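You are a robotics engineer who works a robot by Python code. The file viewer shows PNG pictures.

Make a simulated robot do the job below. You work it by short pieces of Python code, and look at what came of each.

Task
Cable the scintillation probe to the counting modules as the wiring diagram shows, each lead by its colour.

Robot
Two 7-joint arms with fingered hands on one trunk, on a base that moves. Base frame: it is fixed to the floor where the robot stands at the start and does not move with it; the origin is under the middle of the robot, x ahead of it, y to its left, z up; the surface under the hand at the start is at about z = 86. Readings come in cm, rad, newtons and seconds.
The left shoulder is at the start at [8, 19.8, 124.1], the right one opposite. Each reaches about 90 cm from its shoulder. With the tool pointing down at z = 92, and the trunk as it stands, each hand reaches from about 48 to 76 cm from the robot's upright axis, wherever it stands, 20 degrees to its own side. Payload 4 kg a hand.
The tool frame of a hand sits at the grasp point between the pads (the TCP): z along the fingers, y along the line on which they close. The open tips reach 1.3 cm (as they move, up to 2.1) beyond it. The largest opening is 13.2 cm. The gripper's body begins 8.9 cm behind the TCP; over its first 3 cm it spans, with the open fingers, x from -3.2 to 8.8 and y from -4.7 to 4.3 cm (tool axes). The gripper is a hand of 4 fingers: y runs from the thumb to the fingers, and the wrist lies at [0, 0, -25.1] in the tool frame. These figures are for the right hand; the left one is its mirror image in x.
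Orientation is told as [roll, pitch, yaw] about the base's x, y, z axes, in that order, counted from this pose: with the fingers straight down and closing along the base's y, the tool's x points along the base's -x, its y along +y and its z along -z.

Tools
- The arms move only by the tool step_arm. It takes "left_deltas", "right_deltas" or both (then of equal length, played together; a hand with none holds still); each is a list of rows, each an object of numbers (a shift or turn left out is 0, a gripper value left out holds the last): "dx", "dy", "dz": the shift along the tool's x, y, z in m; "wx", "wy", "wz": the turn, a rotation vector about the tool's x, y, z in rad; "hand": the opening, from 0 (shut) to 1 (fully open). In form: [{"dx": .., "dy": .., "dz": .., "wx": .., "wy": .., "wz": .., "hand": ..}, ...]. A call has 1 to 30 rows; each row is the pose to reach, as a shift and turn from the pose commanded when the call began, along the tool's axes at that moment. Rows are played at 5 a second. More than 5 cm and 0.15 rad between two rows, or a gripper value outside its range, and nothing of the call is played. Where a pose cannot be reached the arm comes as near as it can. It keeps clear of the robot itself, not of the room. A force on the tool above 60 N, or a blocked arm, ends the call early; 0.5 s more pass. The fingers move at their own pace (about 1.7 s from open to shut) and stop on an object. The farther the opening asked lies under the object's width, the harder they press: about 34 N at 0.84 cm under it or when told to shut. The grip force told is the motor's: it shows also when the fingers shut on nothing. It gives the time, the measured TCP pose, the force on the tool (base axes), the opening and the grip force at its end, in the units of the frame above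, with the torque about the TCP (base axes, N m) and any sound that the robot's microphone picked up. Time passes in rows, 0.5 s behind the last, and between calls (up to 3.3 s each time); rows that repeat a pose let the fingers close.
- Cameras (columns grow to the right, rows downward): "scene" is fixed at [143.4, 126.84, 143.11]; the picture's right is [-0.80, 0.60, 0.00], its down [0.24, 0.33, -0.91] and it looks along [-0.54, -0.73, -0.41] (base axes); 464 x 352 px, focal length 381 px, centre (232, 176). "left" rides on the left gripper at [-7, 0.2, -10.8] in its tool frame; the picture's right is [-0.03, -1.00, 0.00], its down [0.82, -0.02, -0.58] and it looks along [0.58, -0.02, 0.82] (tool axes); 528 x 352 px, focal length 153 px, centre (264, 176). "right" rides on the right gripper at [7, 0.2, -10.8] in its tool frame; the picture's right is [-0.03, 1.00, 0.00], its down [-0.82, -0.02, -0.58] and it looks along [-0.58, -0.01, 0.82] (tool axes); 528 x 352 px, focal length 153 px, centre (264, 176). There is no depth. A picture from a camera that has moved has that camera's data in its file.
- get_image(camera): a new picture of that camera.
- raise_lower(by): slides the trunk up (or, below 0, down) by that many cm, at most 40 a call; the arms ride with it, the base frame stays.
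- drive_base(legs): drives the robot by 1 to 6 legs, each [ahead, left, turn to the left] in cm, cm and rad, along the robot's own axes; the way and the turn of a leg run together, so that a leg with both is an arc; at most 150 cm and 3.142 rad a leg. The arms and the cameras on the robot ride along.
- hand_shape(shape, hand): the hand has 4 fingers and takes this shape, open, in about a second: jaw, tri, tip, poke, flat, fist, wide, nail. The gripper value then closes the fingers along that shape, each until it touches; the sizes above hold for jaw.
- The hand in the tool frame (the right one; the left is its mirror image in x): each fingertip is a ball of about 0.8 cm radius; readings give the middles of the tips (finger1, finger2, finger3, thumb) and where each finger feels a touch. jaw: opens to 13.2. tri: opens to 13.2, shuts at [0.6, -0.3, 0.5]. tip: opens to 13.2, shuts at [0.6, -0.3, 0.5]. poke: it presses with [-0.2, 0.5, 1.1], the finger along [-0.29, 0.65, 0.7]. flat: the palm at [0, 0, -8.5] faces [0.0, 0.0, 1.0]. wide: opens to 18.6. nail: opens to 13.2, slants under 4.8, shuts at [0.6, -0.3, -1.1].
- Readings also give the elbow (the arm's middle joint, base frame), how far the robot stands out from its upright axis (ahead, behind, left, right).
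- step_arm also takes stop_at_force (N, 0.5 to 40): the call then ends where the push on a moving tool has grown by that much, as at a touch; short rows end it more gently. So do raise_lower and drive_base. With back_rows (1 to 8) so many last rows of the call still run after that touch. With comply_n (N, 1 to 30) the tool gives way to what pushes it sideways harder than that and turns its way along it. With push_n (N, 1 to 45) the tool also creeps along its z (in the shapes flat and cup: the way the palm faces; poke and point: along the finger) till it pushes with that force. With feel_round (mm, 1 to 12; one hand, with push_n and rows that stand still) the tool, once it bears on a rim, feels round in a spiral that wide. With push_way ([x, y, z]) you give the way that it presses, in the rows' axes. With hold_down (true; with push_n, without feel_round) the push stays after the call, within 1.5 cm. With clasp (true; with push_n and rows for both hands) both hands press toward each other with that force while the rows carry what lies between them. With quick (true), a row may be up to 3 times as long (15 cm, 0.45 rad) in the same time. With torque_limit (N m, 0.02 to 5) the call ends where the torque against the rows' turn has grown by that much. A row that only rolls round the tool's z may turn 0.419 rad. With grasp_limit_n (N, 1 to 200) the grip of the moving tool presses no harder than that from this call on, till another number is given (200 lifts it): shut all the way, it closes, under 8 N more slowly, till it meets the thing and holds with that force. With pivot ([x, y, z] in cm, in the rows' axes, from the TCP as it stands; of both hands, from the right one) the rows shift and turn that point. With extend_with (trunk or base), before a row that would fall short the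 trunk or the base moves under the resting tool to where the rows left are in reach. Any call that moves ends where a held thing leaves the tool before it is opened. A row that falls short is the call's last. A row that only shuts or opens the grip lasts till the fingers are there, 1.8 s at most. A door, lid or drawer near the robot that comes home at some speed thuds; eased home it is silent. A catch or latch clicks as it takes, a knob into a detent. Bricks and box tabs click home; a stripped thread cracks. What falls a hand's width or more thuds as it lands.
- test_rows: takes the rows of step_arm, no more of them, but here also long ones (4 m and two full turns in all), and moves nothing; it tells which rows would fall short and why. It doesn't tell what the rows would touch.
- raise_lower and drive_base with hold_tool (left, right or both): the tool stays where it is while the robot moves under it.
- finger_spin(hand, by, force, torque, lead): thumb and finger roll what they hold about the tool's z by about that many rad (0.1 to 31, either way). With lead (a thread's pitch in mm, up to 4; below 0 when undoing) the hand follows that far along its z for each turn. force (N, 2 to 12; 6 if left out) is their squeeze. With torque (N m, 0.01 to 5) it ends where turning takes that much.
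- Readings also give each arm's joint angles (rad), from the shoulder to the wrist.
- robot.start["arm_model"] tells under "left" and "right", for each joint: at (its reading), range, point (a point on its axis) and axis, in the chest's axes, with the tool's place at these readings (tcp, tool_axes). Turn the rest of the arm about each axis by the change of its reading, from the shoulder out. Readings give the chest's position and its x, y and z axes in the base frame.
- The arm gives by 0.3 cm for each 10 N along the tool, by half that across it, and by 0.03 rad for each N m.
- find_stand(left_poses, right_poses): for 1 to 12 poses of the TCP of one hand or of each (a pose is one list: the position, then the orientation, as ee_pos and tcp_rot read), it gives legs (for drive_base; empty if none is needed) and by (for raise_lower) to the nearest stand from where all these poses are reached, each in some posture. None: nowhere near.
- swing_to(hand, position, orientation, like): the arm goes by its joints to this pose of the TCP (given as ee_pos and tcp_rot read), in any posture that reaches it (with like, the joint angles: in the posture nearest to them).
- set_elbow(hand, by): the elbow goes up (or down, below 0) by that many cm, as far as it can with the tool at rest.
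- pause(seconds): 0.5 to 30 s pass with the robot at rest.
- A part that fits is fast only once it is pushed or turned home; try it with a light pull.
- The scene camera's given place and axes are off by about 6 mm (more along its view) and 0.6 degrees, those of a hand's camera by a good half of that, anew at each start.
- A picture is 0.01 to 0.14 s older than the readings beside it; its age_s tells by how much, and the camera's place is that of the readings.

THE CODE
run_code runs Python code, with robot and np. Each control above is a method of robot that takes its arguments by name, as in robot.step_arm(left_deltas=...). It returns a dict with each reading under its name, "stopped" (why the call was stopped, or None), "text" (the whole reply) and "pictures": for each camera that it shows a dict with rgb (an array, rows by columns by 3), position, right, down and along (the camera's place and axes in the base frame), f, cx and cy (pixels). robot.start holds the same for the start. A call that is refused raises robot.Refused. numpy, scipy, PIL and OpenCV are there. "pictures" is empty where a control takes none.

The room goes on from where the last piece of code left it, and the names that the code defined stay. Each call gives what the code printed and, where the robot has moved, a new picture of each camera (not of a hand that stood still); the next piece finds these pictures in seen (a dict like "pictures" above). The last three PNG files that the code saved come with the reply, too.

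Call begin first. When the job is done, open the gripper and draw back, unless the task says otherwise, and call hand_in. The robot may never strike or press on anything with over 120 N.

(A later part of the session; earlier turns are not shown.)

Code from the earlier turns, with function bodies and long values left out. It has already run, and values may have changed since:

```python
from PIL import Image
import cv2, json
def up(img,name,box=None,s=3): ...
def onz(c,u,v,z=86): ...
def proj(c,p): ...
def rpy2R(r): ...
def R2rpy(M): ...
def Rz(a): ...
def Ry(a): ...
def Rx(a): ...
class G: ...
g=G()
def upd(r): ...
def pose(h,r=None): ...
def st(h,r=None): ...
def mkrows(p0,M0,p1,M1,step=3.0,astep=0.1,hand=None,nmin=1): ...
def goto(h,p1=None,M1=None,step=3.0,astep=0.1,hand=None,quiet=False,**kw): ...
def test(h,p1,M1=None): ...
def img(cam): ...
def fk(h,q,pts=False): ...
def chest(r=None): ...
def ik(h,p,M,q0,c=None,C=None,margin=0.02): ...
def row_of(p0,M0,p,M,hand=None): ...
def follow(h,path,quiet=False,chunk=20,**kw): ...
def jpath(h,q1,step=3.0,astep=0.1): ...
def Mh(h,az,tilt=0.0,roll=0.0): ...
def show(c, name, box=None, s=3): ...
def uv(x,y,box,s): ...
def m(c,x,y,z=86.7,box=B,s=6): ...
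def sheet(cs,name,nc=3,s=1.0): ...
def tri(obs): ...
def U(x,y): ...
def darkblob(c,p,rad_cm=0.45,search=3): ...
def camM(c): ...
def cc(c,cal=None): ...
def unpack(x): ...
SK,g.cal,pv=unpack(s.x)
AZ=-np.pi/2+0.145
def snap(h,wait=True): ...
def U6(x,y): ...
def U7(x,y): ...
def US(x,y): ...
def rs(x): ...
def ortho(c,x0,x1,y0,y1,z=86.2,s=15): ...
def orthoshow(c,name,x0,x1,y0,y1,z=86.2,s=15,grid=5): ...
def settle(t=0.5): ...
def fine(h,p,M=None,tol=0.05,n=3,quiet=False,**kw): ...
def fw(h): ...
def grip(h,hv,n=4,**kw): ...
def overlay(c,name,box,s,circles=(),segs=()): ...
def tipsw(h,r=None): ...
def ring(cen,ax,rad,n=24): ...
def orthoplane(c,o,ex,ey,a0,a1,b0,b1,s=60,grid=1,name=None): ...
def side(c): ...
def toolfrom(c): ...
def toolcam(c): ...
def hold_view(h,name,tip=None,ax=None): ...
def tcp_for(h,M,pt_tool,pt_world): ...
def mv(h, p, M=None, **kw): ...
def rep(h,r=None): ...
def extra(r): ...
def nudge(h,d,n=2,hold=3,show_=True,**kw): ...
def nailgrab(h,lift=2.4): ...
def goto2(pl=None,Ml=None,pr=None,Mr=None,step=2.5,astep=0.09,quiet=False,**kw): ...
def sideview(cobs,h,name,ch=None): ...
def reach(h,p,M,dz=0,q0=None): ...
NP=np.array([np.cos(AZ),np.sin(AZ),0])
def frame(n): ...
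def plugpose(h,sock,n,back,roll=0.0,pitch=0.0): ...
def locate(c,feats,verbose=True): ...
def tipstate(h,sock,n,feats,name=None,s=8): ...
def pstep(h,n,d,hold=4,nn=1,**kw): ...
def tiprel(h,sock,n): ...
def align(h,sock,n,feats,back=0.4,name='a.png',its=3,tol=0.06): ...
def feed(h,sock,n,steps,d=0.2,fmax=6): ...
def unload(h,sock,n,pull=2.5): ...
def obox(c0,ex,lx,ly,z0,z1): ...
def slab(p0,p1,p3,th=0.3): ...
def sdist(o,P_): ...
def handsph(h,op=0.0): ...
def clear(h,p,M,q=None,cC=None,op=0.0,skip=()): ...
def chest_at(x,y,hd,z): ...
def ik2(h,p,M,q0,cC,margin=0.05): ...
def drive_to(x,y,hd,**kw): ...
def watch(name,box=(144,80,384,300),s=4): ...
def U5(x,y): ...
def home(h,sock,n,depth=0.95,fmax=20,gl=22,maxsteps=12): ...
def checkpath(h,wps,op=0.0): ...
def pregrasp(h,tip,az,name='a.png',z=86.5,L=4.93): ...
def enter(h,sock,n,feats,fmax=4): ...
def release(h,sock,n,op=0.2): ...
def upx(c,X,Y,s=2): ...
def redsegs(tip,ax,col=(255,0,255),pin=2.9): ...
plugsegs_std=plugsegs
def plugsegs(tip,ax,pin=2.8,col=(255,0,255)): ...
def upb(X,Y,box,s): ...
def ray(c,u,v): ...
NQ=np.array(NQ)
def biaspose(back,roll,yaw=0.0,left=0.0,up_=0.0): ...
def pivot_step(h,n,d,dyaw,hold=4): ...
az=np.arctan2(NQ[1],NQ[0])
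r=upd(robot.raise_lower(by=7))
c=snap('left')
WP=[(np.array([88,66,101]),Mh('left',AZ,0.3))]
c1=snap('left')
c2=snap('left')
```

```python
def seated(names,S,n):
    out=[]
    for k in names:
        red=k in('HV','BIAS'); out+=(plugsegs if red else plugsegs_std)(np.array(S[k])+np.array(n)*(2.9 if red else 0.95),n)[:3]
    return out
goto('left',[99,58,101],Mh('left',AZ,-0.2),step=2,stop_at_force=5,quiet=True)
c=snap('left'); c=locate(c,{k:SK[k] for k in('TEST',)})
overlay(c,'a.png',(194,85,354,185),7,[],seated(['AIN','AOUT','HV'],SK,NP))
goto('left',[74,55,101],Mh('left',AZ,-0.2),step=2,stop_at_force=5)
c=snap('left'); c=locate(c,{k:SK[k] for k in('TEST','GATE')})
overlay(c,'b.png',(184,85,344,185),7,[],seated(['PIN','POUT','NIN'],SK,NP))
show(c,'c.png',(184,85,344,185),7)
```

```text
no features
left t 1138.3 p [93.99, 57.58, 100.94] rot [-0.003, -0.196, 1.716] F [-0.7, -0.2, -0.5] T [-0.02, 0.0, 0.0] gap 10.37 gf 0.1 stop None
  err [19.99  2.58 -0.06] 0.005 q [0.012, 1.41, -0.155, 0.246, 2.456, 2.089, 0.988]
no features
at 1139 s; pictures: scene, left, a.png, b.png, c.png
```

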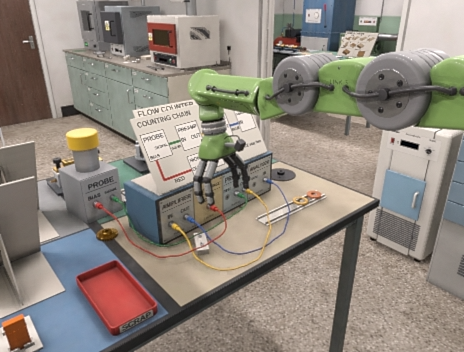

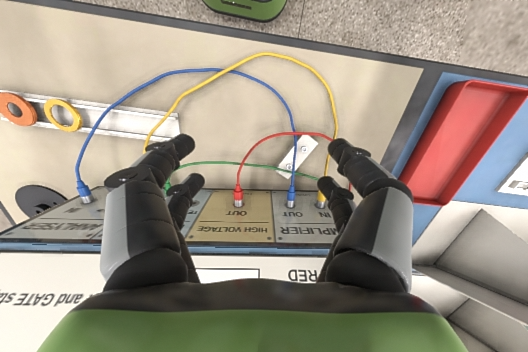

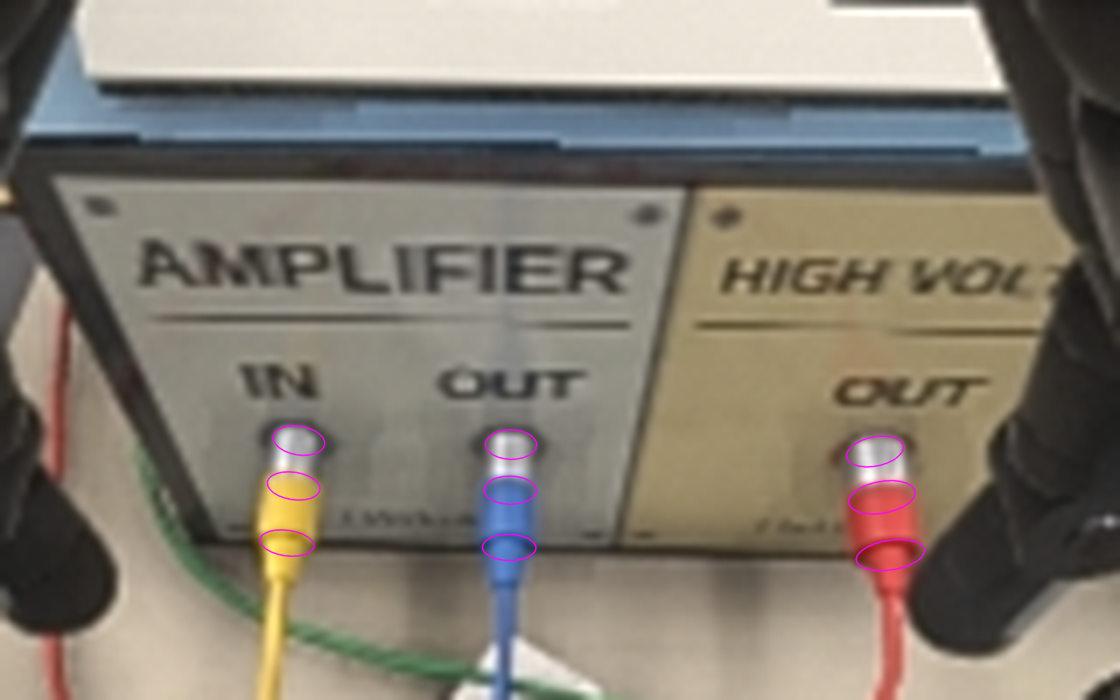

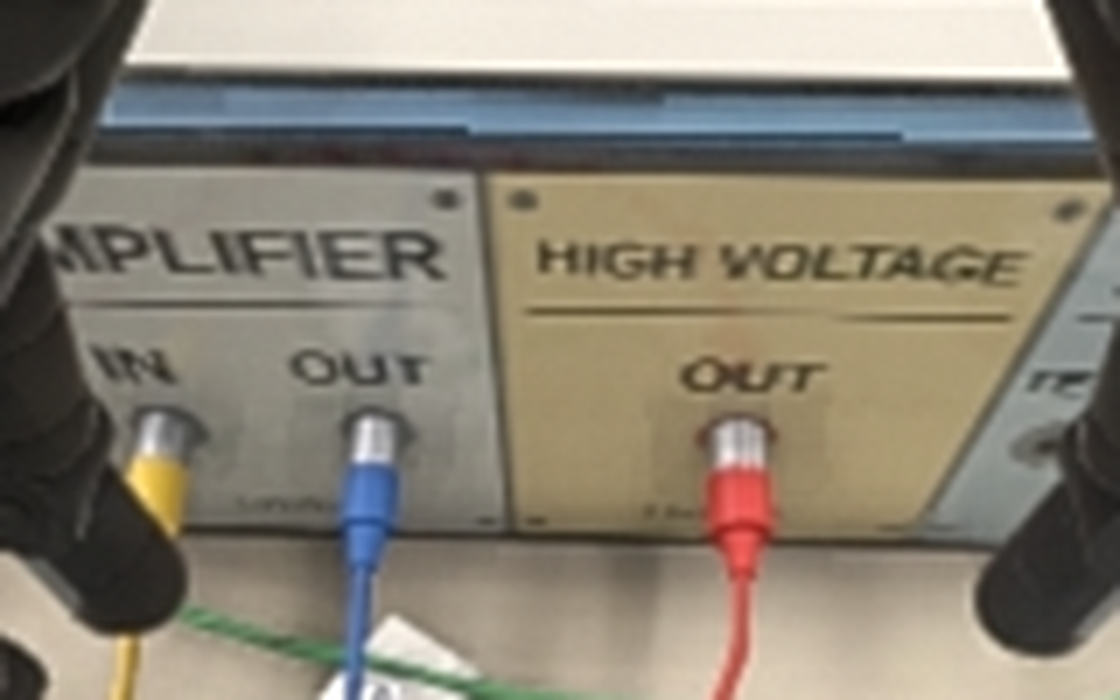

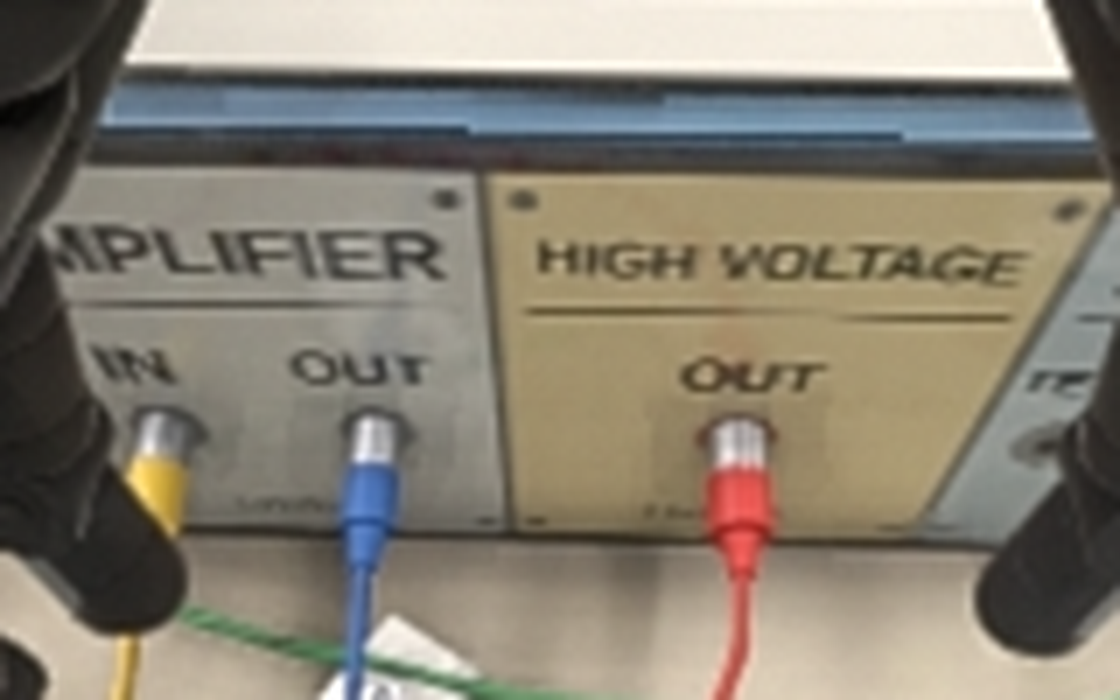

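```python
goto('left',[94,59,101],Mh('left',AZ,-0.15),step=1,quiet=True)
drive_to(54,121.5,-1.566)
c=snap('left'); c=locate(c,{k:SK[k] for k in('TEST','GATE')})
overlay(c,'b.png',(184,85,344,185),7,[],seated(['PIN','POUT','NIN'],SK,NP))
st('left')
```

```text
base [54.43, 121.68, -1.562] chest [54.24, 121.14, 136.16] []
 feats [('TEST', [-0.2, 0.0]), ('GATE', [0.1, -0.1])] corr [ 0.018  0.022 -0.051 -0.001  0.001 -0.001]
left t 1142.5 p [74.56, 55.65, 100.87] rot [0.008, -0.147, 1.718] F [0.6, 0.2, 1.0] T [-0.01, 0.0, 0.03] gap 10.37 gf 0.1 stop None
at 1142 s; pictures: scene, right, left, b.png
```

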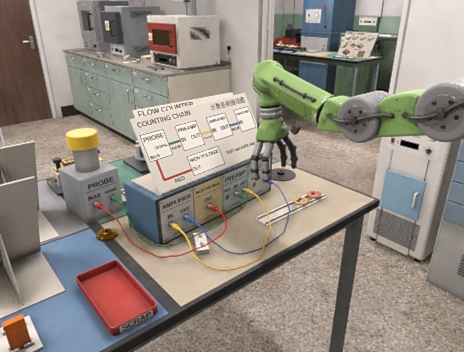

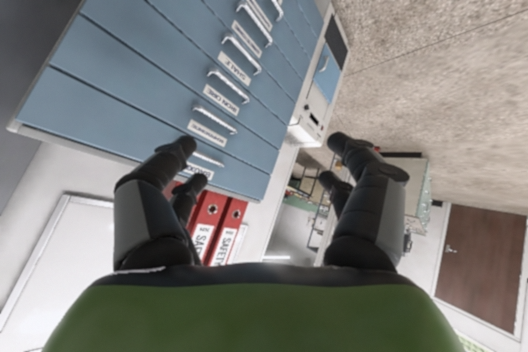

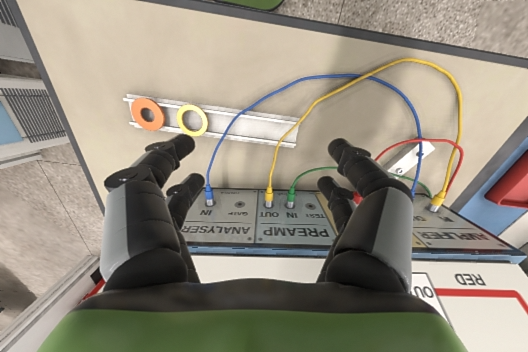

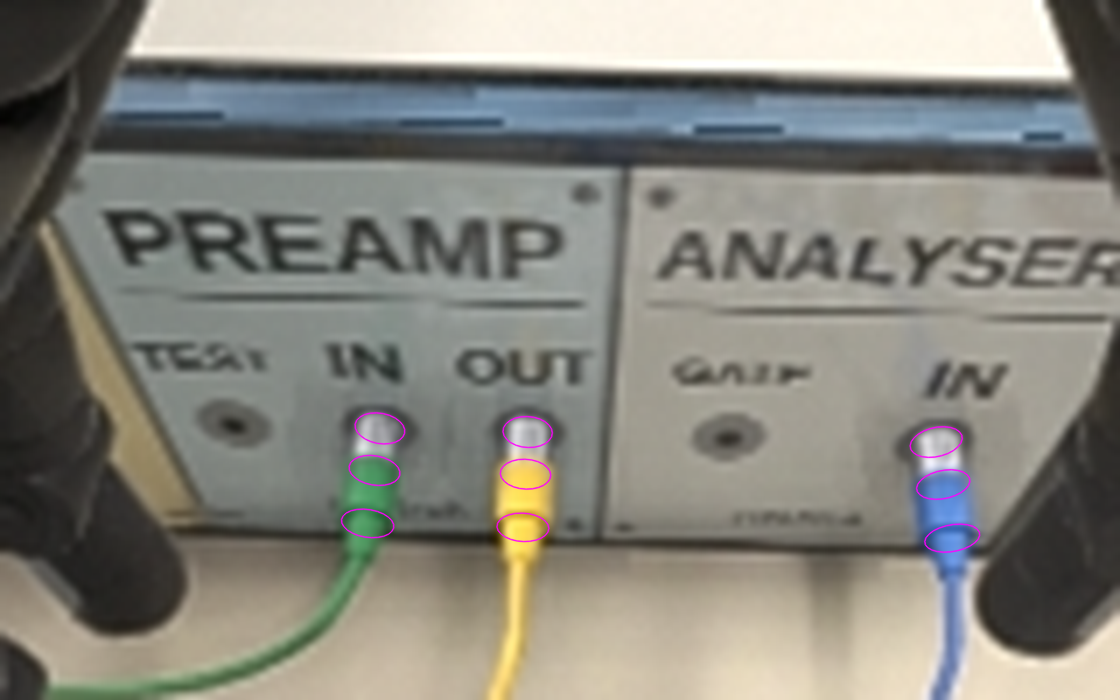

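```python
x0,y0,h0=g.last['robot x, y, heading']
goto('left',[x0+20,y0-57,110],Mh('left',-1.571,0.35),step=2)
goto('left',[x0+20,y0-51,123],Mh('left',-1.571,0.7),step=2)
drive_to(54,128,-1.566)
upd(robot.pause(seconds=3))
now=robot.get_image(camera='scene')['pictures']['scene']['rgb']; s0=robot.start['pictures']['scene']['rgb']
def crop(a): return np.array(Image.fromarray(a[90:350,0:400]).resize((1200,780),Image.LANCZOS))
Image.fromarray(crop(s0)).save('a.png'); Image.fromarray(crop(now)).save('b.png')
df=np.abs(cv2.GaussianBlur(now.astype(float),(3,3),0)-cv2.GaussianBlur(s0.astype(float),(3,3),0)).max(-1)
Image.fromarray(crop(np.repeat(np.clip(df*4,0,255).astype(np.uint8)[...,None],3,-1))).save('c.png')
```

```text
left t 1144.4 p [74.48, 64.61, 110.14] rot [-0.003, 0.353, 1.567] F [0.0, 0.8, 0.5] T [0.01, -0.02, 0.03] gap 10.37 gf 0.1 stop None
  err [ 0.03 -0.07  0.14] 0.005 q [0.002, 0.094, 0.787, 1.529, 1.868, 2.841, 0.284]
left t 1146.6 p [74.41, 70.83, 123.18] rot [0.002, 0.695, 1.571] F [-0.1, -0.1, -0.8] T [0.02, 0.0, 0.03] gap 10.37 gf 0.0 stop None
  err [-0.04  0.15  0.18] 0.005 q [0.005, -0.25, 1.227, 1.782, 1.841, 2.88, 0.255]
base [54.33, 127.66, -1.566] chest [53.93, 128.05, 138.33] []
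at 1151 s; pictures: scene, right, left, a.png, b.png, c.png
```

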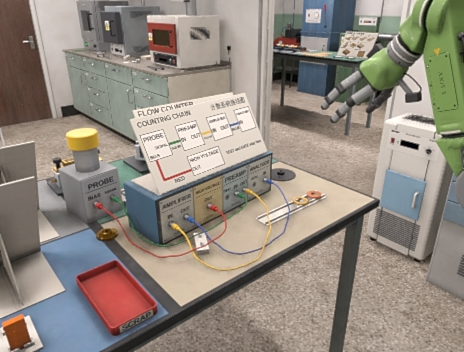

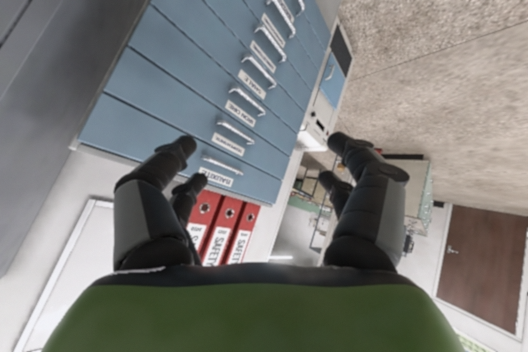

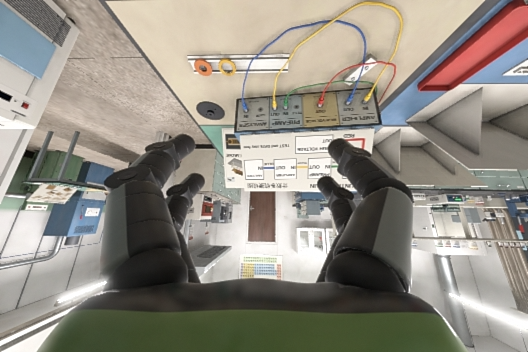

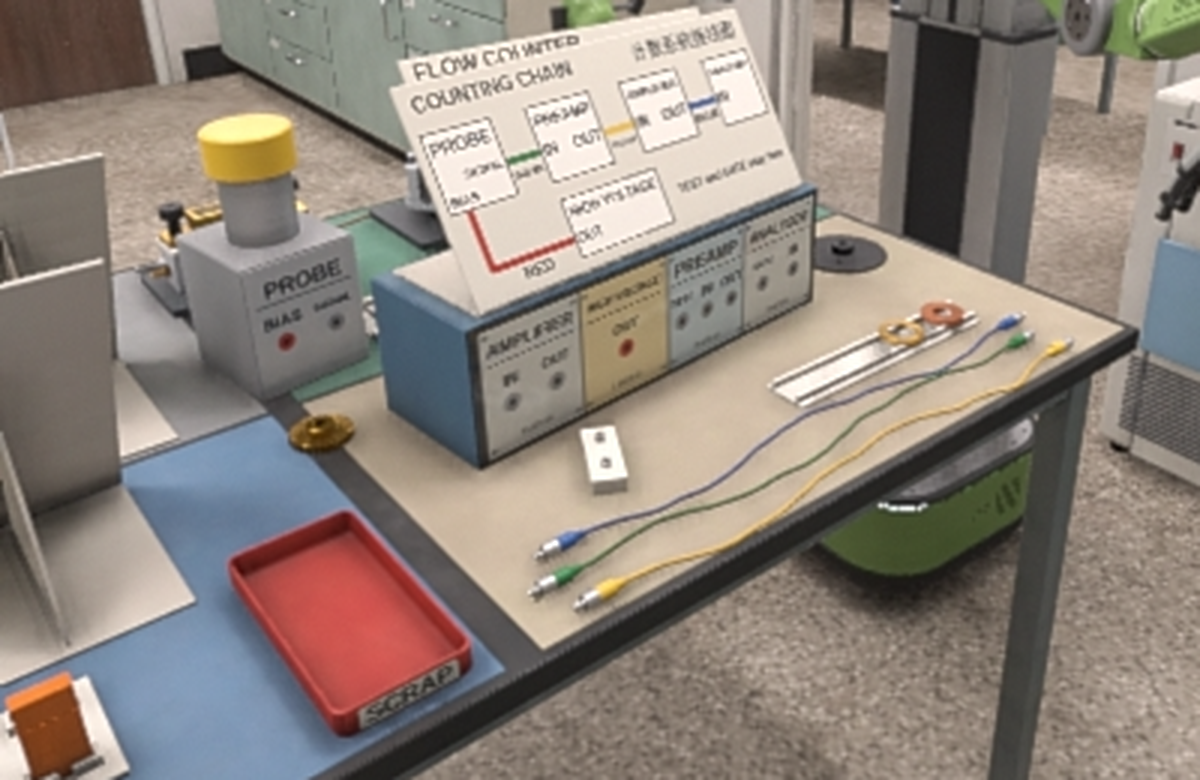

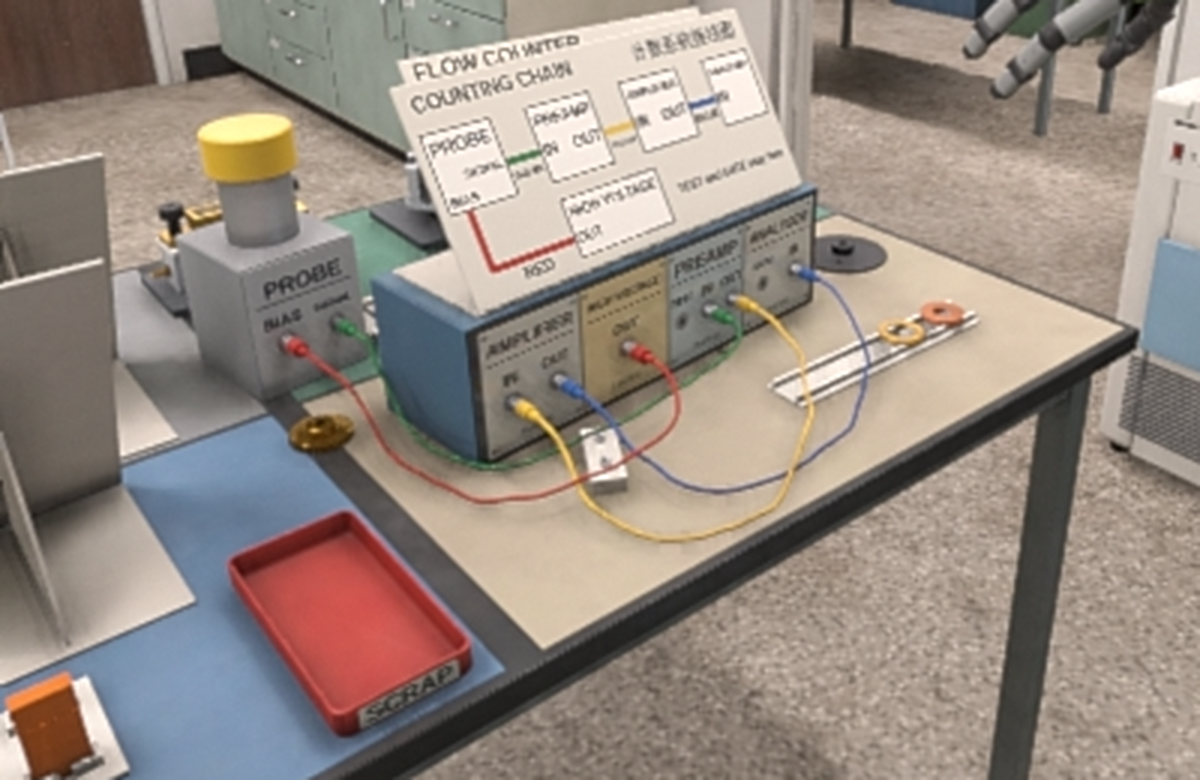

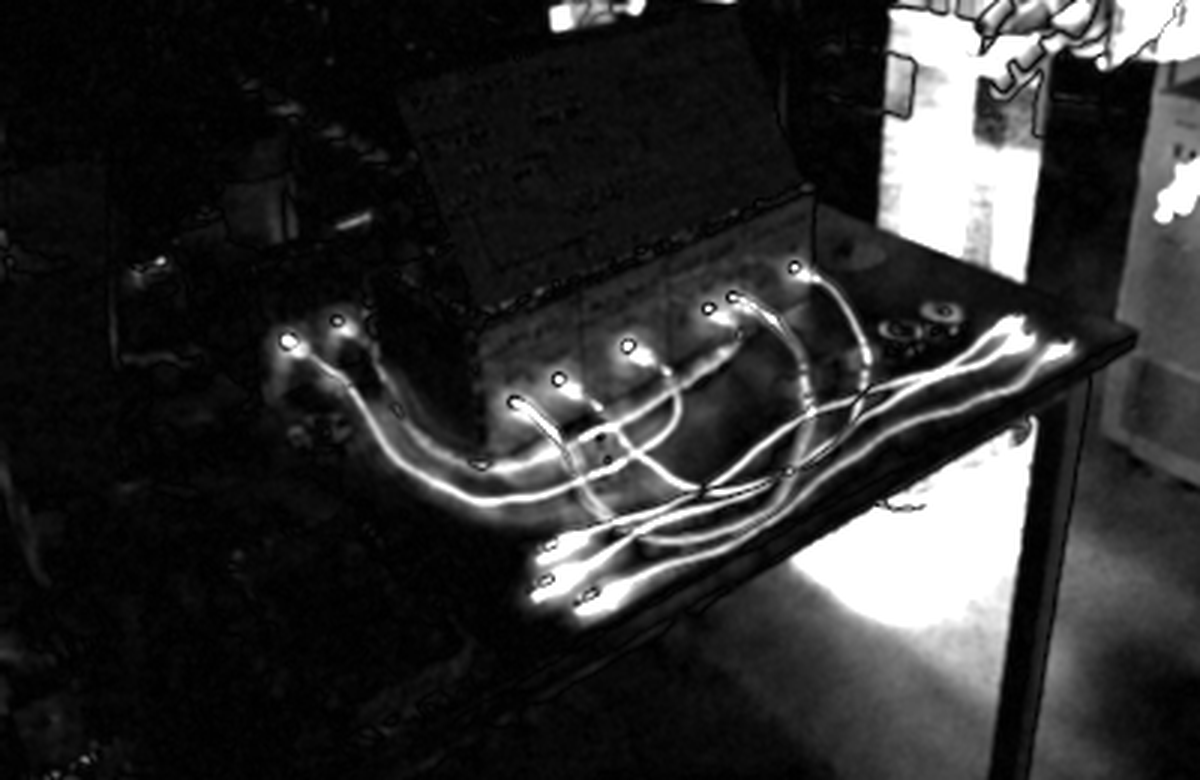

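Request:
hand_in()

```text
Handed in.
```

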